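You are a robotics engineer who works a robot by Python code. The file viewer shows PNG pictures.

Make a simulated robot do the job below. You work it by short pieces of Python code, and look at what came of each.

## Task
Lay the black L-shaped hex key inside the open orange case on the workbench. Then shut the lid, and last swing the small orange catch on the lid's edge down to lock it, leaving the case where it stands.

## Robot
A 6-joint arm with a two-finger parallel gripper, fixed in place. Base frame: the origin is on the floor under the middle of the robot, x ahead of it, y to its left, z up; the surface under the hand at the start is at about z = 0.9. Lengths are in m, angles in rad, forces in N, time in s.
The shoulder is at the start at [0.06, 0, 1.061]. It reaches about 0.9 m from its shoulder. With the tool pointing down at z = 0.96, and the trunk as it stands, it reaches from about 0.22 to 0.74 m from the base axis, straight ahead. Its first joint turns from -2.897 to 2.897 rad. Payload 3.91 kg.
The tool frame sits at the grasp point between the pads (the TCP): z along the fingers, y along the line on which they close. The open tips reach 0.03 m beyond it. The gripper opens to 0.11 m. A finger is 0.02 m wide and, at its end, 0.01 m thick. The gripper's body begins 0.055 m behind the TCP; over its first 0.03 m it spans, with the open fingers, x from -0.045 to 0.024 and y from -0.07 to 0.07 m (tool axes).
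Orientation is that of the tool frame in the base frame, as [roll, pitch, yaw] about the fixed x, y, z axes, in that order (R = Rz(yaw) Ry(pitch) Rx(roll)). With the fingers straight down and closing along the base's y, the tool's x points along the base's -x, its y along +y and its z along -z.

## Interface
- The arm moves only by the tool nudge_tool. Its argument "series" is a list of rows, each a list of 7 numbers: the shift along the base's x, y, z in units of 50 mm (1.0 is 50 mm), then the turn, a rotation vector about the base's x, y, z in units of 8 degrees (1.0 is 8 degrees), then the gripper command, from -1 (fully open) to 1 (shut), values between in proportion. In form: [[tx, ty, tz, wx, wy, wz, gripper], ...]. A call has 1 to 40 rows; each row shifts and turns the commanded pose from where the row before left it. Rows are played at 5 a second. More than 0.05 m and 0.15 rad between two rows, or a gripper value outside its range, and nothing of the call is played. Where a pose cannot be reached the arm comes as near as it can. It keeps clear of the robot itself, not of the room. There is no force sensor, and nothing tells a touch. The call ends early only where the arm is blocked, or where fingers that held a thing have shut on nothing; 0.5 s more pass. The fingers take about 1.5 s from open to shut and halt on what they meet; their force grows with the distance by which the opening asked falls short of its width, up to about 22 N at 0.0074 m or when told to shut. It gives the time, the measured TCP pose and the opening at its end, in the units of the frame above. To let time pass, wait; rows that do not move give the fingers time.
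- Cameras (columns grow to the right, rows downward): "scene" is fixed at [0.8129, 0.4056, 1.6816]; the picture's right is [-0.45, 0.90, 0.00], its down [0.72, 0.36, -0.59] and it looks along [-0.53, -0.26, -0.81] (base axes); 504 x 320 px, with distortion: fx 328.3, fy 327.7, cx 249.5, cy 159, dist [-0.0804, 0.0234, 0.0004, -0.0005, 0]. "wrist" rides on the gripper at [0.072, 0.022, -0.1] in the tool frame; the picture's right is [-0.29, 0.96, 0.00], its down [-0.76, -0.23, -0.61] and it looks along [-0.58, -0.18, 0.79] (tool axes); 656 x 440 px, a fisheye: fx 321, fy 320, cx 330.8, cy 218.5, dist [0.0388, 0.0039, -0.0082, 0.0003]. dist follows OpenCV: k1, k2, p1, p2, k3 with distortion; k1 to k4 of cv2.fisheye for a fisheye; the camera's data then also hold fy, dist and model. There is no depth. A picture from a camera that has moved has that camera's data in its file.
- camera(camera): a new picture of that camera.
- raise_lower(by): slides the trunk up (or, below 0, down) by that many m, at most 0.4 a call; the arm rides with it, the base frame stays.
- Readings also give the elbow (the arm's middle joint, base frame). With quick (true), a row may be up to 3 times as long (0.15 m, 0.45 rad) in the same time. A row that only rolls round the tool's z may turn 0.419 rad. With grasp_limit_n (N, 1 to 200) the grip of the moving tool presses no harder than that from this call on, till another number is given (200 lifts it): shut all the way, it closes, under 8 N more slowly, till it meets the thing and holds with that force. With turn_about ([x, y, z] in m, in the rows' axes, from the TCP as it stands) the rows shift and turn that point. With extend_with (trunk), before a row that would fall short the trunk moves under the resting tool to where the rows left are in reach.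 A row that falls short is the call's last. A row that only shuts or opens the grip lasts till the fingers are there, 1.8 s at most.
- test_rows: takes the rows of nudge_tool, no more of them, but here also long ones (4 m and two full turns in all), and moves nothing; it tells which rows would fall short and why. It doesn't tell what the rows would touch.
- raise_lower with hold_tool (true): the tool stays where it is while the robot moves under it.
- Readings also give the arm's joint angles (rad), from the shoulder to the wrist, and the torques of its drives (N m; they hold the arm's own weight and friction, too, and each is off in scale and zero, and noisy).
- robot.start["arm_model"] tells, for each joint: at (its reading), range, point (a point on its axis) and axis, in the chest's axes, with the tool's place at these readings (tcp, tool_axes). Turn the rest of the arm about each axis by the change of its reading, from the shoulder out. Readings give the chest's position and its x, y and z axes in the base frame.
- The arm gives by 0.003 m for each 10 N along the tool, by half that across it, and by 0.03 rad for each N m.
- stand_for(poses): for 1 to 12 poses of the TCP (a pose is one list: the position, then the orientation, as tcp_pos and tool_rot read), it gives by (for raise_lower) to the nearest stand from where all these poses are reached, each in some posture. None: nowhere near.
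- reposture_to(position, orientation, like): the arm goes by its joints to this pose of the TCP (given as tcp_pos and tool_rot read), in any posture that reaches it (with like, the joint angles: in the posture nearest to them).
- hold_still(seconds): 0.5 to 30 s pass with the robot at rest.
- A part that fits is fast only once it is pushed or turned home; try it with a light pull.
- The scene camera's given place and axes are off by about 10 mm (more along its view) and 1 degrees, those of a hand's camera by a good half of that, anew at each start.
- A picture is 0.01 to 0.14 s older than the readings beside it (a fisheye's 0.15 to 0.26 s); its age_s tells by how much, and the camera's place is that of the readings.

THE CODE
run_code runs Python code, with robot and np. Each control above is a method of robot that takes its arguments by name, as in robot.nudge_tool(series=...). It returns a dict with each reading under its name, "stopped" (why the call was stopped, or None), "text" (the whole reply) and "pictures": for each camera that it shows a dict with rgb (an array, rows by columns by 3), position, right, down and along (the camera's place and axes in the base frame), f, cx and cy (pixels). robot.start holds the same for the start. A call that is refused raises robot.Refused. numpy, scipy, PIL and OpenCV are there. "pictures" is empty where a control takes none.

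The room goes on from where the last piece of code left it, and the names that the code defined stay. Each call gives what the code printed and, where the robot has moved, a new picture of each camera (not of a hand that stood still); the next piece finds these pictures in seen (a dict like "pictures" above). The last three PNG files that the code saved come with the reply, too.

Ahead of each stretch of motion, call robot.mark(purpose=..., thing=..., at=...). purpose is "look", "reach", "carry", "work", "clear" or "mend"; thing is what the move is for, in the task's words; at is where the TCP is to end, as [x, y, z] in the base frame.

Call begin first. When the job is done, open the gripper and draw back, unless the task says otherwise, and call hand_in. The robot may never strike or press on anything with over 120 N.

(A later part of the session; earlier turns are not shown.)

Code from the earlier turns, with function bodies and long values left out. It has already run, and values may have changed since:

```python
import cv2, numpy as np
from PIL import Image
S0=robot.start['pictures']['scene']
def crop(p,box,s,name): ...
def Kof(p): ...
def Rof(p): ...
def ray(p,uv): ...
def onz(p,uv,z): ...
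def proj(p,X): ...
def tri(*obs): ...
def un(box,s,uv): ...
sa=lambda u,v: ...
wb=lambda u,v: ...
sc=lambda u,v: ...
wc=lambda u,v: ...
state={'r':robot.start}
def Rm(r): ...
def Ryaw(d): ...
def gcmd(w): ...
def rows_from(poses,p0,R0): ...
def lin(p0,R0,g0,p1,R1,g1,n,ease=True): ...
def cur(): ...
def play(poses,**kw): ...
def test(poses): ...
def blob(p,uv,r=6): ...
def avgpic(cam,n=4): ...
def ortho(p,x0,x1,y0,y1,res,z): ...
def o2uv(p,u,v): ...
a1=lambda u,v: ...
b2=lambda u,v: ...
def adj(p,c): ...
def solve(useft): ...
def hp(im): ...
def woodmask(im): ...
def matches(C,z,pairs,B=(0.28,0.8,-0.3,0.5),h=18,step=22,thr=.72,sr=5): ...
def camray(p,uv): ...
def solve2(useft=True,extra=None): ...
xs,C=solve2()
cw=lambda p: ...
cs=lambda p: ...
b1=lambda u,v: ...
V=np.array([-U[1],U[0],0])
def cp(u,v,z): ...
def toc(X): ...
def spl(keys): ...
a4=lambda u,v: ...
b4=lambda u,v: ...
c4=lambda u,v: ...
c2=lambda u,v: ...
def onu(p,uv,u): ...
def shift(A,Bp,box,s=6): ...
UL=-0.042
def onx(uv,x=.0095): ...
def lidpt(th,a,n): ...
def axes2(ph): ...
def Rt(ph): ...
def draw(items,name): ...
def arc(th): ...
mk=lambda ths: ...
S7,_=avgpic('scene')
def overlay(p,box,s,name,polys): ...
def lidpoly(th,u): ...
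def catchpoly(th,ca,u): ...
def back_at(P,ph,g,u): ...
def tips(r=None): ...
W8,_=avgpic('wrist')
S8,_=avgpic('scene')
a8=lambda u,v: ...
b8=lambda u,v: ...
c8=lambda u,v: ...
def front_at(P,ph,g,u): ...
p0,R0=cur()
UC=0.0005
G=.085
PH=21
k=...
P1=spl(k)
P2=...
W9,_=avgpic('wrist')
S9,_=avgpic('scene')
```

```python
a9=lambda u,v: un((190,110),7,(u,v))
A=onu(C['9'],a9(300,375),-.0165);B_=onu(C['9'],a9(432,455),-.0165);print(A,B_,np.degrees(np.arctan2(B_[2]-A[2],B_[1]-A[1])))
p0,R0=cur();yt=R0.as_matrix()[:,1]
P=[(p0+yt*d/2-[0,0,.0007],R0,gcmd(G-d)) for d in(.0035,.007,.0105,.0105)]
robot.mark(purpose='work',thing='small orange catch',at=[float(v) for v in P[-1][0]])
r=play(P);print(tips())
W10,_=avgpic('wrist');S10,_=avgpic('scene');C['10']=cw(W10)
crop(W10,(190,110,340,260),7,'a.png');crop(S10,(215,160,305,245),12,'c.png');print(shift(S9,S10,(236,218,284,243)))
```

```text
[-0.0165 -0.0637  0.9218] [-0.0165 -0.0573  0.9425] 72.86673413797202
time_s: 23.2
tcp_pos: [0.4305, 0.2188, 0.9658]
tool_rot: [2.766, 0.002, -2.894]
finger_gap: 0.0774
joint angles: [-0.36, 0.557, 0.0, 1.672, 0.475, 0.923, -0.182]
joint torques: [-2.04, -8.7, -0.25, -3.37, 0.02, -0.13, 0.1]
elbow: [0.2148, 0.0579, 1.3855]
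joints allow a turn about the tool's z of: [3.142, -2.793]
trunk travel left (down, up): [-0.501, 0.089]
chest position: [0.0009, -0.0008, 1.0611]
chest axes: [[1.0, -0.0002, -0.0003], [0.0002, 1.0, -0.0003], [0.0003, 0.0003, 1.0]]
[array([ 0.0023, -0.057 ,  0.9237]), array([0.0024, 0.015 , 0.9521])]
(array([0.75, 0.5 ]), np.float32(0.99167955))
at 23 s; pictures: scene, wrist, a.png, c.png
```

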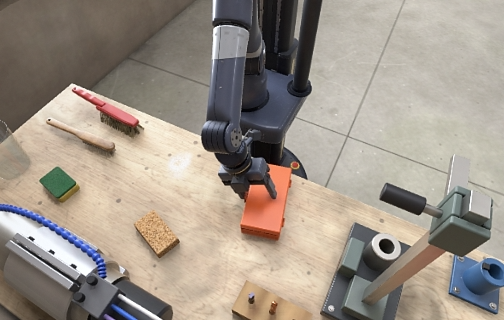

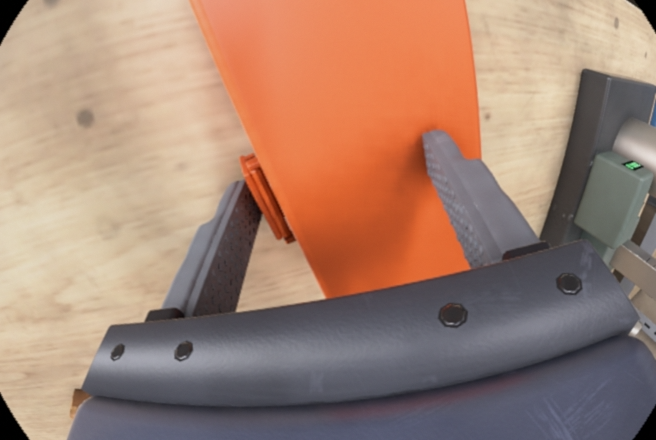

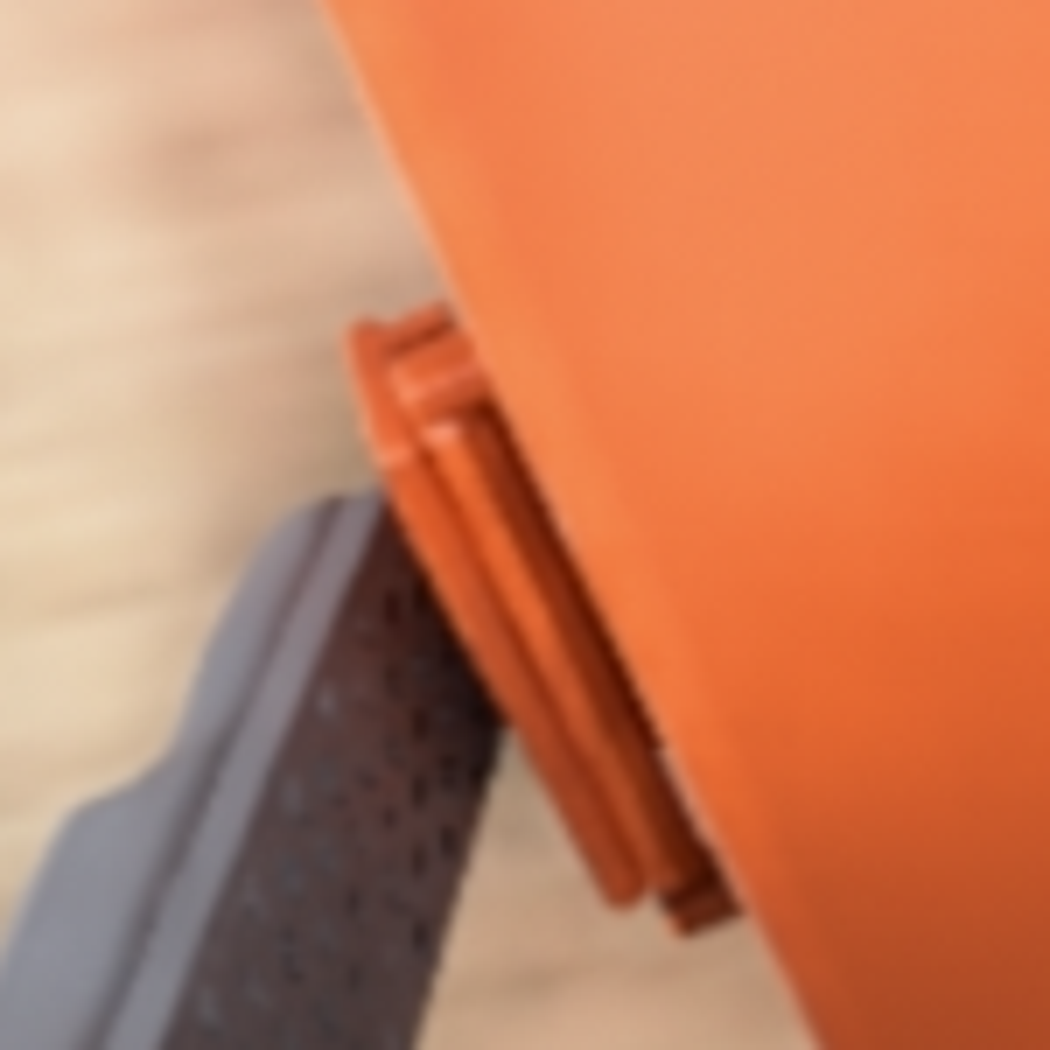

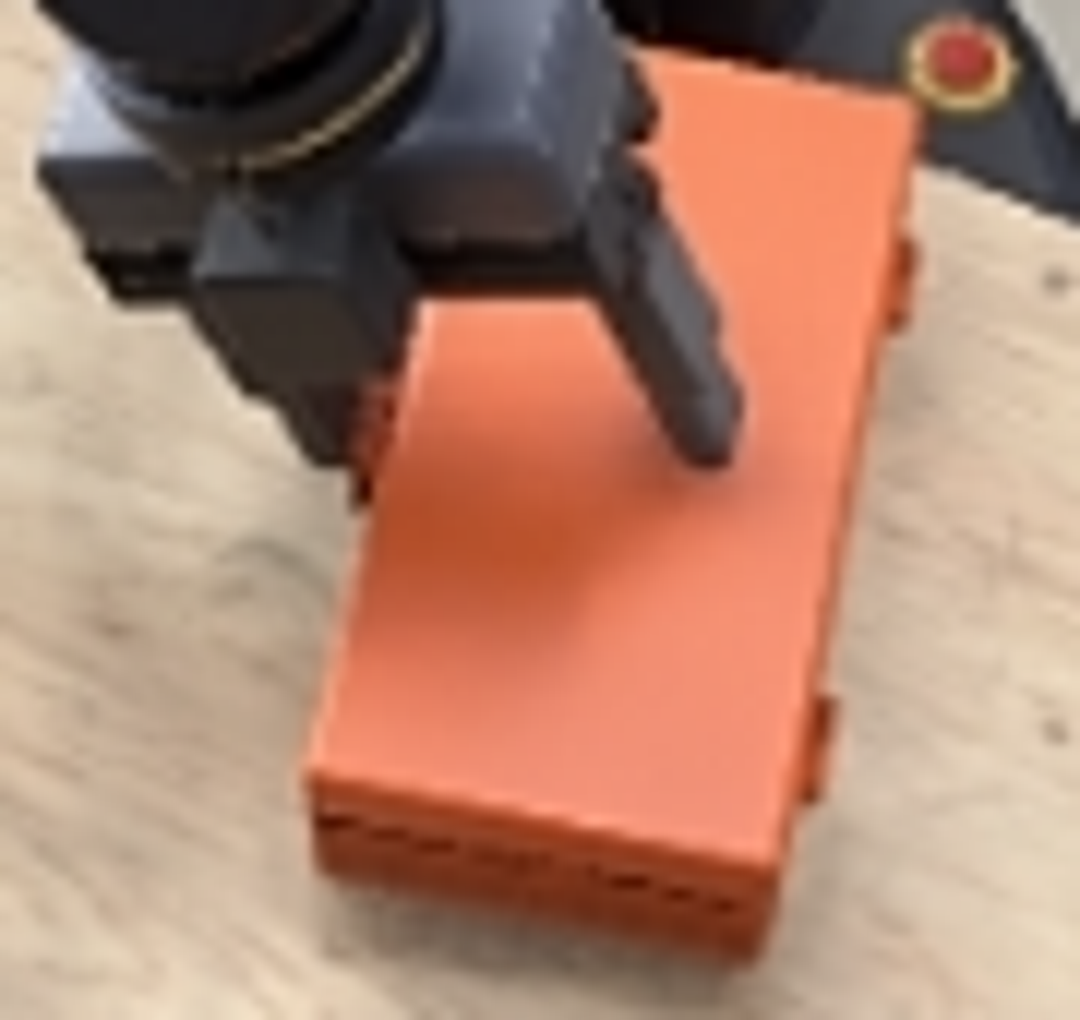

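```python
for u in(-.0165,-.015):
    A=onu(C['10'],a9(345,328),u);B_=onu(C['10'],a9(382,460),u);print(A,B_,np.degrees(np.arctan2(B_[2]-A[2],B_[1]-A[1])),onu(C['10'],a9(442,303),u))
print(toc(onz(C['10'],a9(455,300),.945)))
crop(W10,(232,145,272,190),24,'a.png')
```

```text
[-0.0165 -0.0559  0.9175] [-0.0165 -0.0559  0.9404] 90.06864965484877 [-0.0165 -0.0495  0.921 ]
[-0.015  -0.0562  0.9132] [-0.015  -0.0562  0.9368] 90.0686496548488 [-0.015  -0.0495  0.9168]
[-0.0249 -0.0485  0.945 ]
at 23 s; pictures: a.png
```

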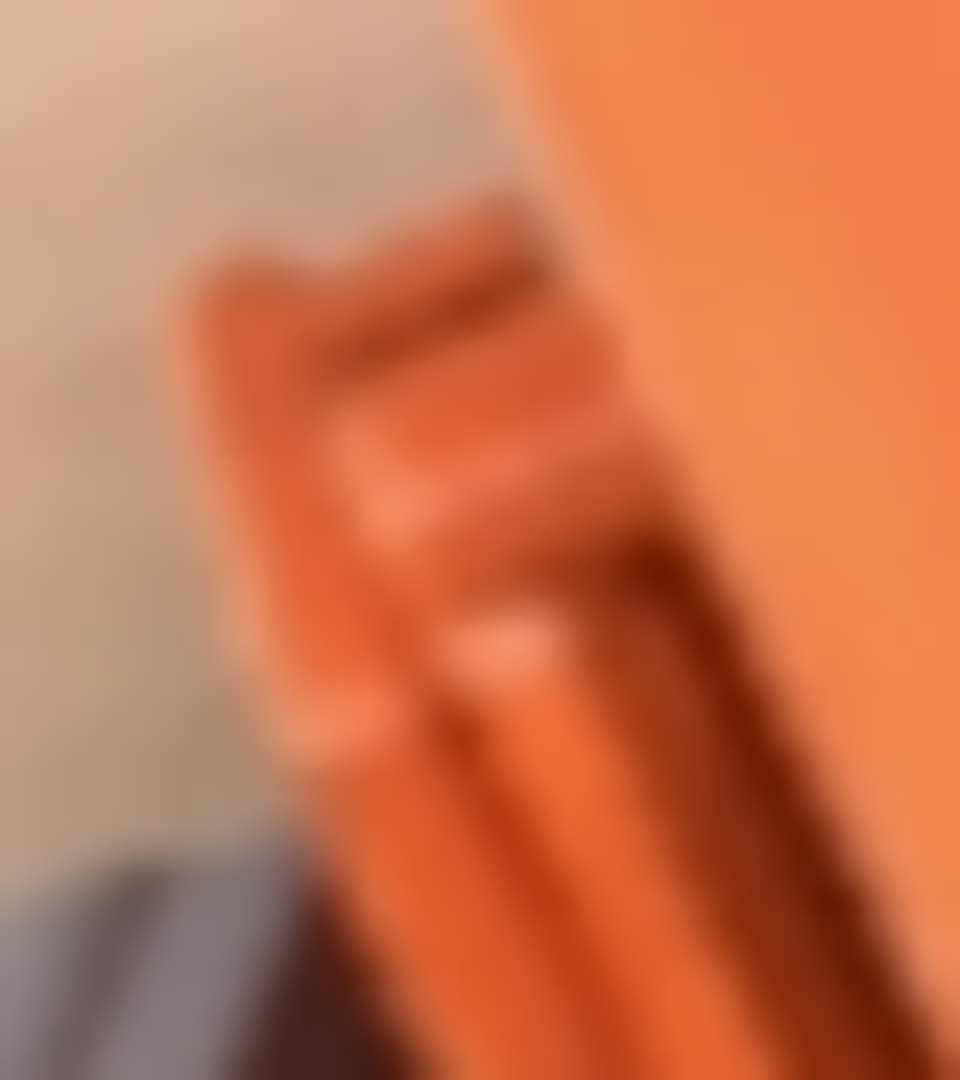

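```python
p0,R0=cur();yt=R0.as_matrix()[:,1];zt=R0.as_matrix()[:,2]
q=p0-yt*.005+[0,0,.003];end=q-zt*.125-V*.01
robot.mark(purpose='clear',thing='small orange catch',at=[float(v) for v in end])
P=[(p0-yt*.002+[0,0,.001],R0,gcmd(.081)),(q,R0,gcmd(.085)),(q-zt*.008,R0,gcmd(.085))]+lin(q-zt*.008,R0,gcmd(.085),end,R0,-1,6)
r=play(P);print(tips())
W11,_=avgpic('wrist');S11,_=avgpic('scene');C['11']=cw(W11)
c_=proj(C['11'],cp(0,-.055,.93))[0].round().astype(int);bx=(c_[0]-40,c_[1]-40,c_[0]+40,c_[1]+40);print(bx)
crop(W11,bx,13,'a.png');crop(S11,(215,160,305,245),12,'c.png');print(shift(S10,S11,(236,218,284,243)))
```

```text
time_s: 25.6
tcp_pos: [0.4447, 0.1601, 1.079]
tool_rot: [2.777, -0.003, -2.895]
finger_gap: 0.1097
joint angles: [-0.216, 0.374, 0.0, 1.536, 0.384, 1.269, -0.152]
joint torques: [-0.85, -11.18, -0.03, -8.86, 0.32, 0.01, -0.01]
elbow: [0.1652, 0.0249, 1.4084]
joints allow a turn about the tool's z of: [3.142, -2.793]
trunk travel left (down, up): [-0.501, 0.089]
chest position: [0.0012, -0.0004, 1.061]
chest axes: [[1.0, 0.0, -0.0006], [0.0, 1.0, -0.0007], [0.0006, 0.0007, 1.0]]
[array([ 0.0012, -0.1329,  1.0314]), array([ 0.0017, -0.0304,  1.0705])]
(np.int64(271), np.int64(62), np.int64(351), np.int64(142))
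(array([1.   , 0.125]), np.float32(0.98589647))
at 26 s; pictures: scene, wrist, a.png, c.png
```

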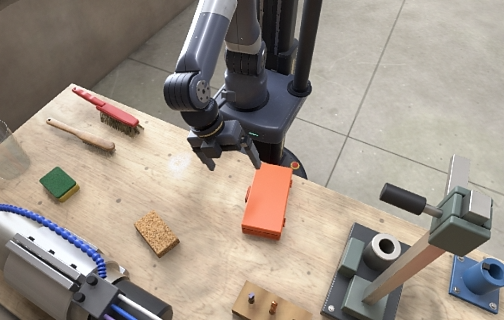

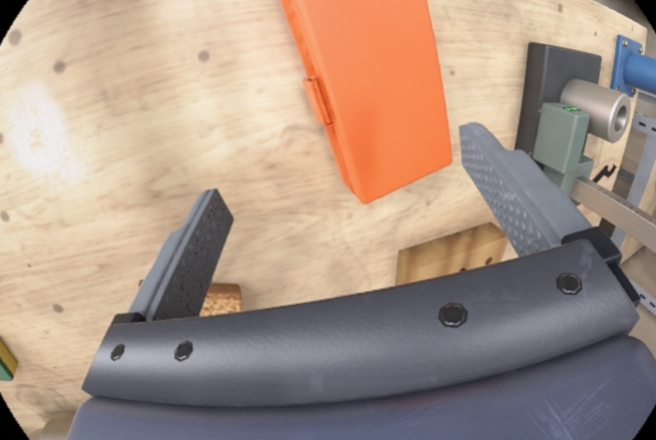

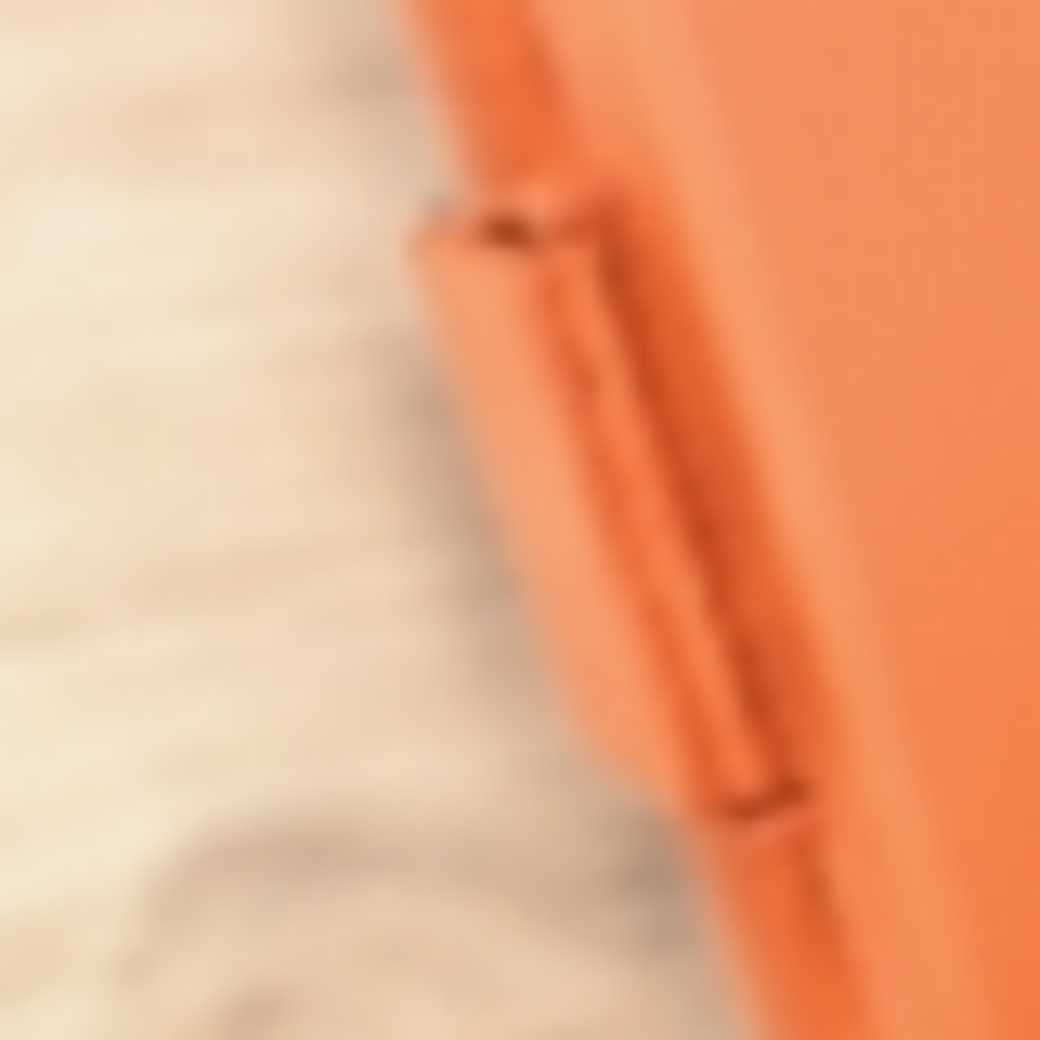

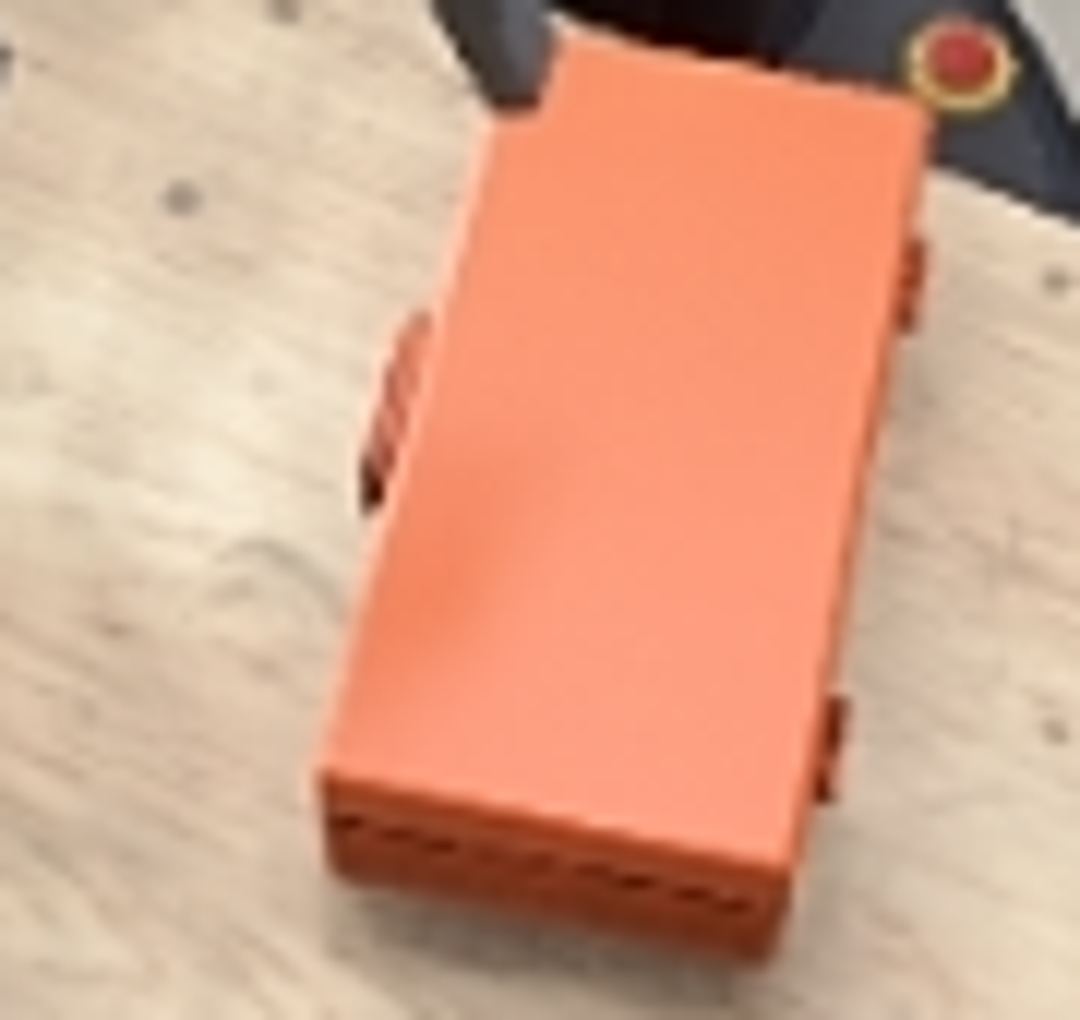

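```python
a11=lambda u,v: un(bx,13,(u,v))
for uv,z in[((412,240),.9175),((528,262),.9405),((598,755),.9175),((680,820),.9405)]: print(toc(onz(C['11'],a11(*uv),z)))
A=onu(C['11'],a11(412,240),-.0155);B_=onu(C['11'],a11(528,262),-.0155);print(np.degrees(np.arctan2(B_[2]-A[2],B_[1]-A[1])))
c11=lambda u,v: un((215,160),12,(u,v))
for a,b in[(c4(192,900),c11(332,875)),(c4(483,963),c11(768,968))]: print('case shift',onz(C['S'],b,.9)-onz(C['S'],a,.9))
Image.fromarray(np.hstack([S0['rgb'],S11['rgb']])).resize((1814,576),Image.BICUBIC).save('c.png')
```

```text
[-0.0162 -0.053   0.9175]
[-0.0171 -0.0519  0.9405]
[ 0.0197 -0.0526  0.9175]
[ 0.0177 -0.054   0.9405]
83.85498873921313
case shift [ 0.0026 -0.0026  0.    ]
case shift [ 0.0023 -0.0029  0.    ]
at 26 s; pictures: c.png
```

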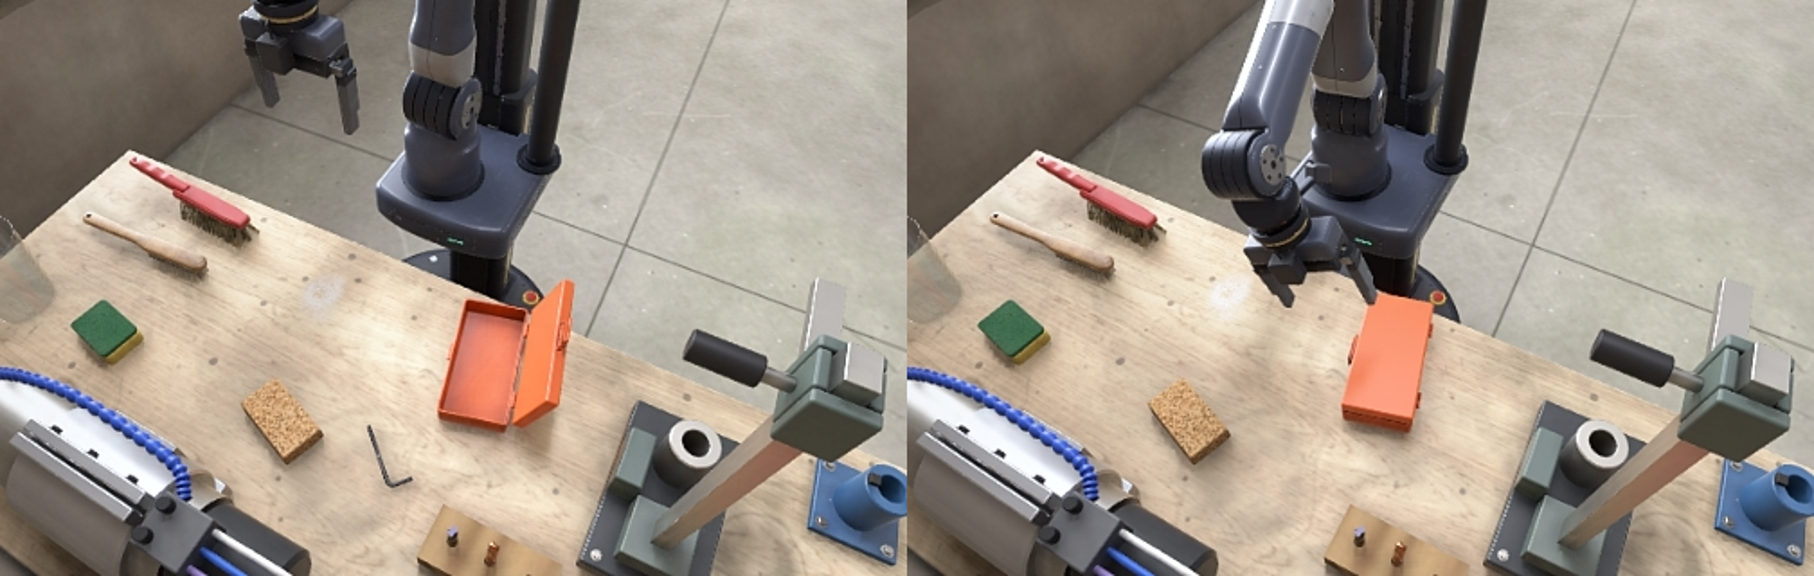

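```python
def edge_v(p,u0,u1,z,v0,v1):
    vs=np.arange(v0,v1,.0001);us=np.linspace(u0,u1,25)
    X=np.array([cp(u,v,z) for u in us for v in vs]);uv=proj(p,X).astype(np.float32).reshape(len(us),len(vs),2)
    g=cv2.remap(p['rgb'].astype(np.float32)@np.array([.299,.587,.114],np.float32),uv[...,0],uv[...,1],cv2.INTER_CUBIC).mean(0)
    d=np.convolve(np.diff(g),np.ones(7)/7,'same');return round(float(vs[d.argmin()]),4)
print('catch lower edge',edge_v(C['11'],-.012,.014,.9175,-.06,-.049))
print('wall foot',edge_v(C['11'],-.06,-.03,.9015,-.052,-.038),edge_v(C['11'],.035,.065,.9015,-.052,-.038))
print('lid back edge now',toc(onz(C['11'],(441,75),.95)))
print('while pressed: catch face',edge_v(C['10'],-.0165,-.012,.9175,-.06,-.052),'lid front',edge_v(C['10'],-.06,-.03,.945,-.054,-.044))
print('scene: catch',edge_v(cs(S11),-.012,.014,.93,-.06,-.049),'lid',edge_v(cs(S11),.035,.07,.945,-.052,-.038))
```

```text
catch lower edge -0.0584
wall foot -0.0444 -0.044
lid back edge now [0.0101 0.0534 0.95  ]
while pressed: catch face -0.0562 lid front -0.0482
scene: catch -0.056 lid -0.045
at 26 s; pictures: none, as the robot has not moved
```

```python
def edge_v(p,u0,u1,z,v0,v1):
    vs=np.arange(v0,v1,.0001);us=np.linspace(u0,u1,25)
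    X=np.array([cp(u,v,z) for u in us for v in vs]);uv=proj(p,X).astype(np.float32).reshape(len(us),len(vs),2);f=p['rgb'].astype(np.float32)
    g=cv2.remap(f[...,0]-f[...,1],uv[...,0],uv[...,1],cv2.INTER_CUBIC).mean(0)
    d=np.convolve(np.diff(g),np.ones(7)/7,'same');return round(float(vs[d.argmax()]),4)
print('catch lower edge',edge_v(C['11'],-.012,.014,.9175,-.062,-.049))
print('wall foot',edge_v(C['11'],-.06,-.03,.9015,-.052,-.038),edge_v(C['11'],.035,.065,.9015,-.052,-.038))
print('while pressed: catch face',edge_v(C['10'],-.0155,-.012,.9175,-.06,-.052),'lid front',edge_v(C['10'],-.06,-.03,.945,-.054,-.044))
print('scene: catch',edge_v(cs(S11),-.012,.014,.94,-.06,-.049),'lid',edge_v(cs(S11),.035,.07,.948,-.052,-.038))
overlay(C['11'],tuple(int(v) for v in bx),13,'a.png',[([cp(-.0165,-.0527,.9405),cp(-.0165,-.0527,.9175),cp(.0195,-.0527,.9175),cp(.0195,-.0527,.9405),cp(-.0165,-.0527,.9405)],(0,160,0)),([cp(-.0165,-.0551,.9175),cp(.0195,-.0551,.9175)],(0,0,255))])
```

```text
catch lower edge -0.0535
wall foot -0.0453 -0.0449
while pressed: catch face -0.0568 lid front -0.0485
scene: catch -0.055 lid -0.0463
at 26 s; pictures: a.png
```

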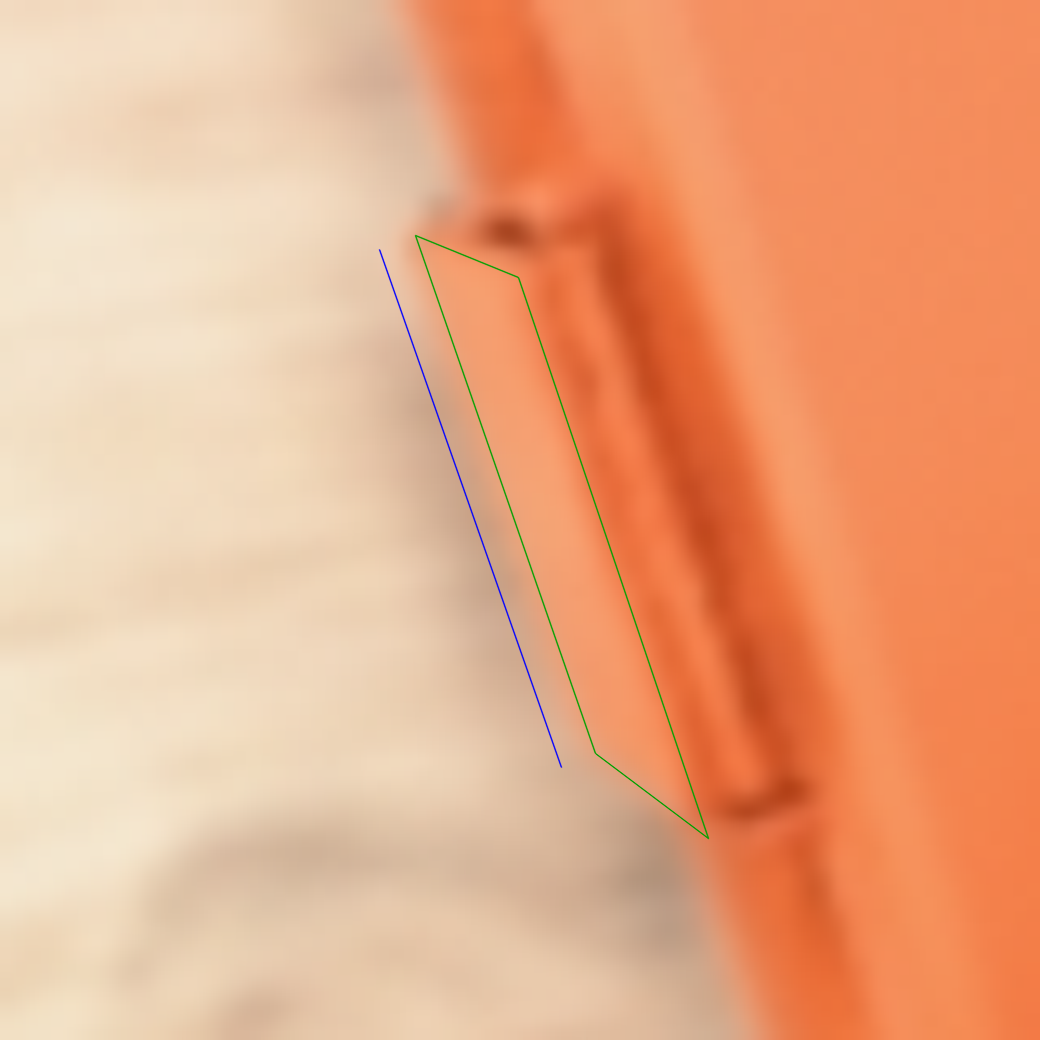

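Request:
hand_in()

```text
Handed in.
```

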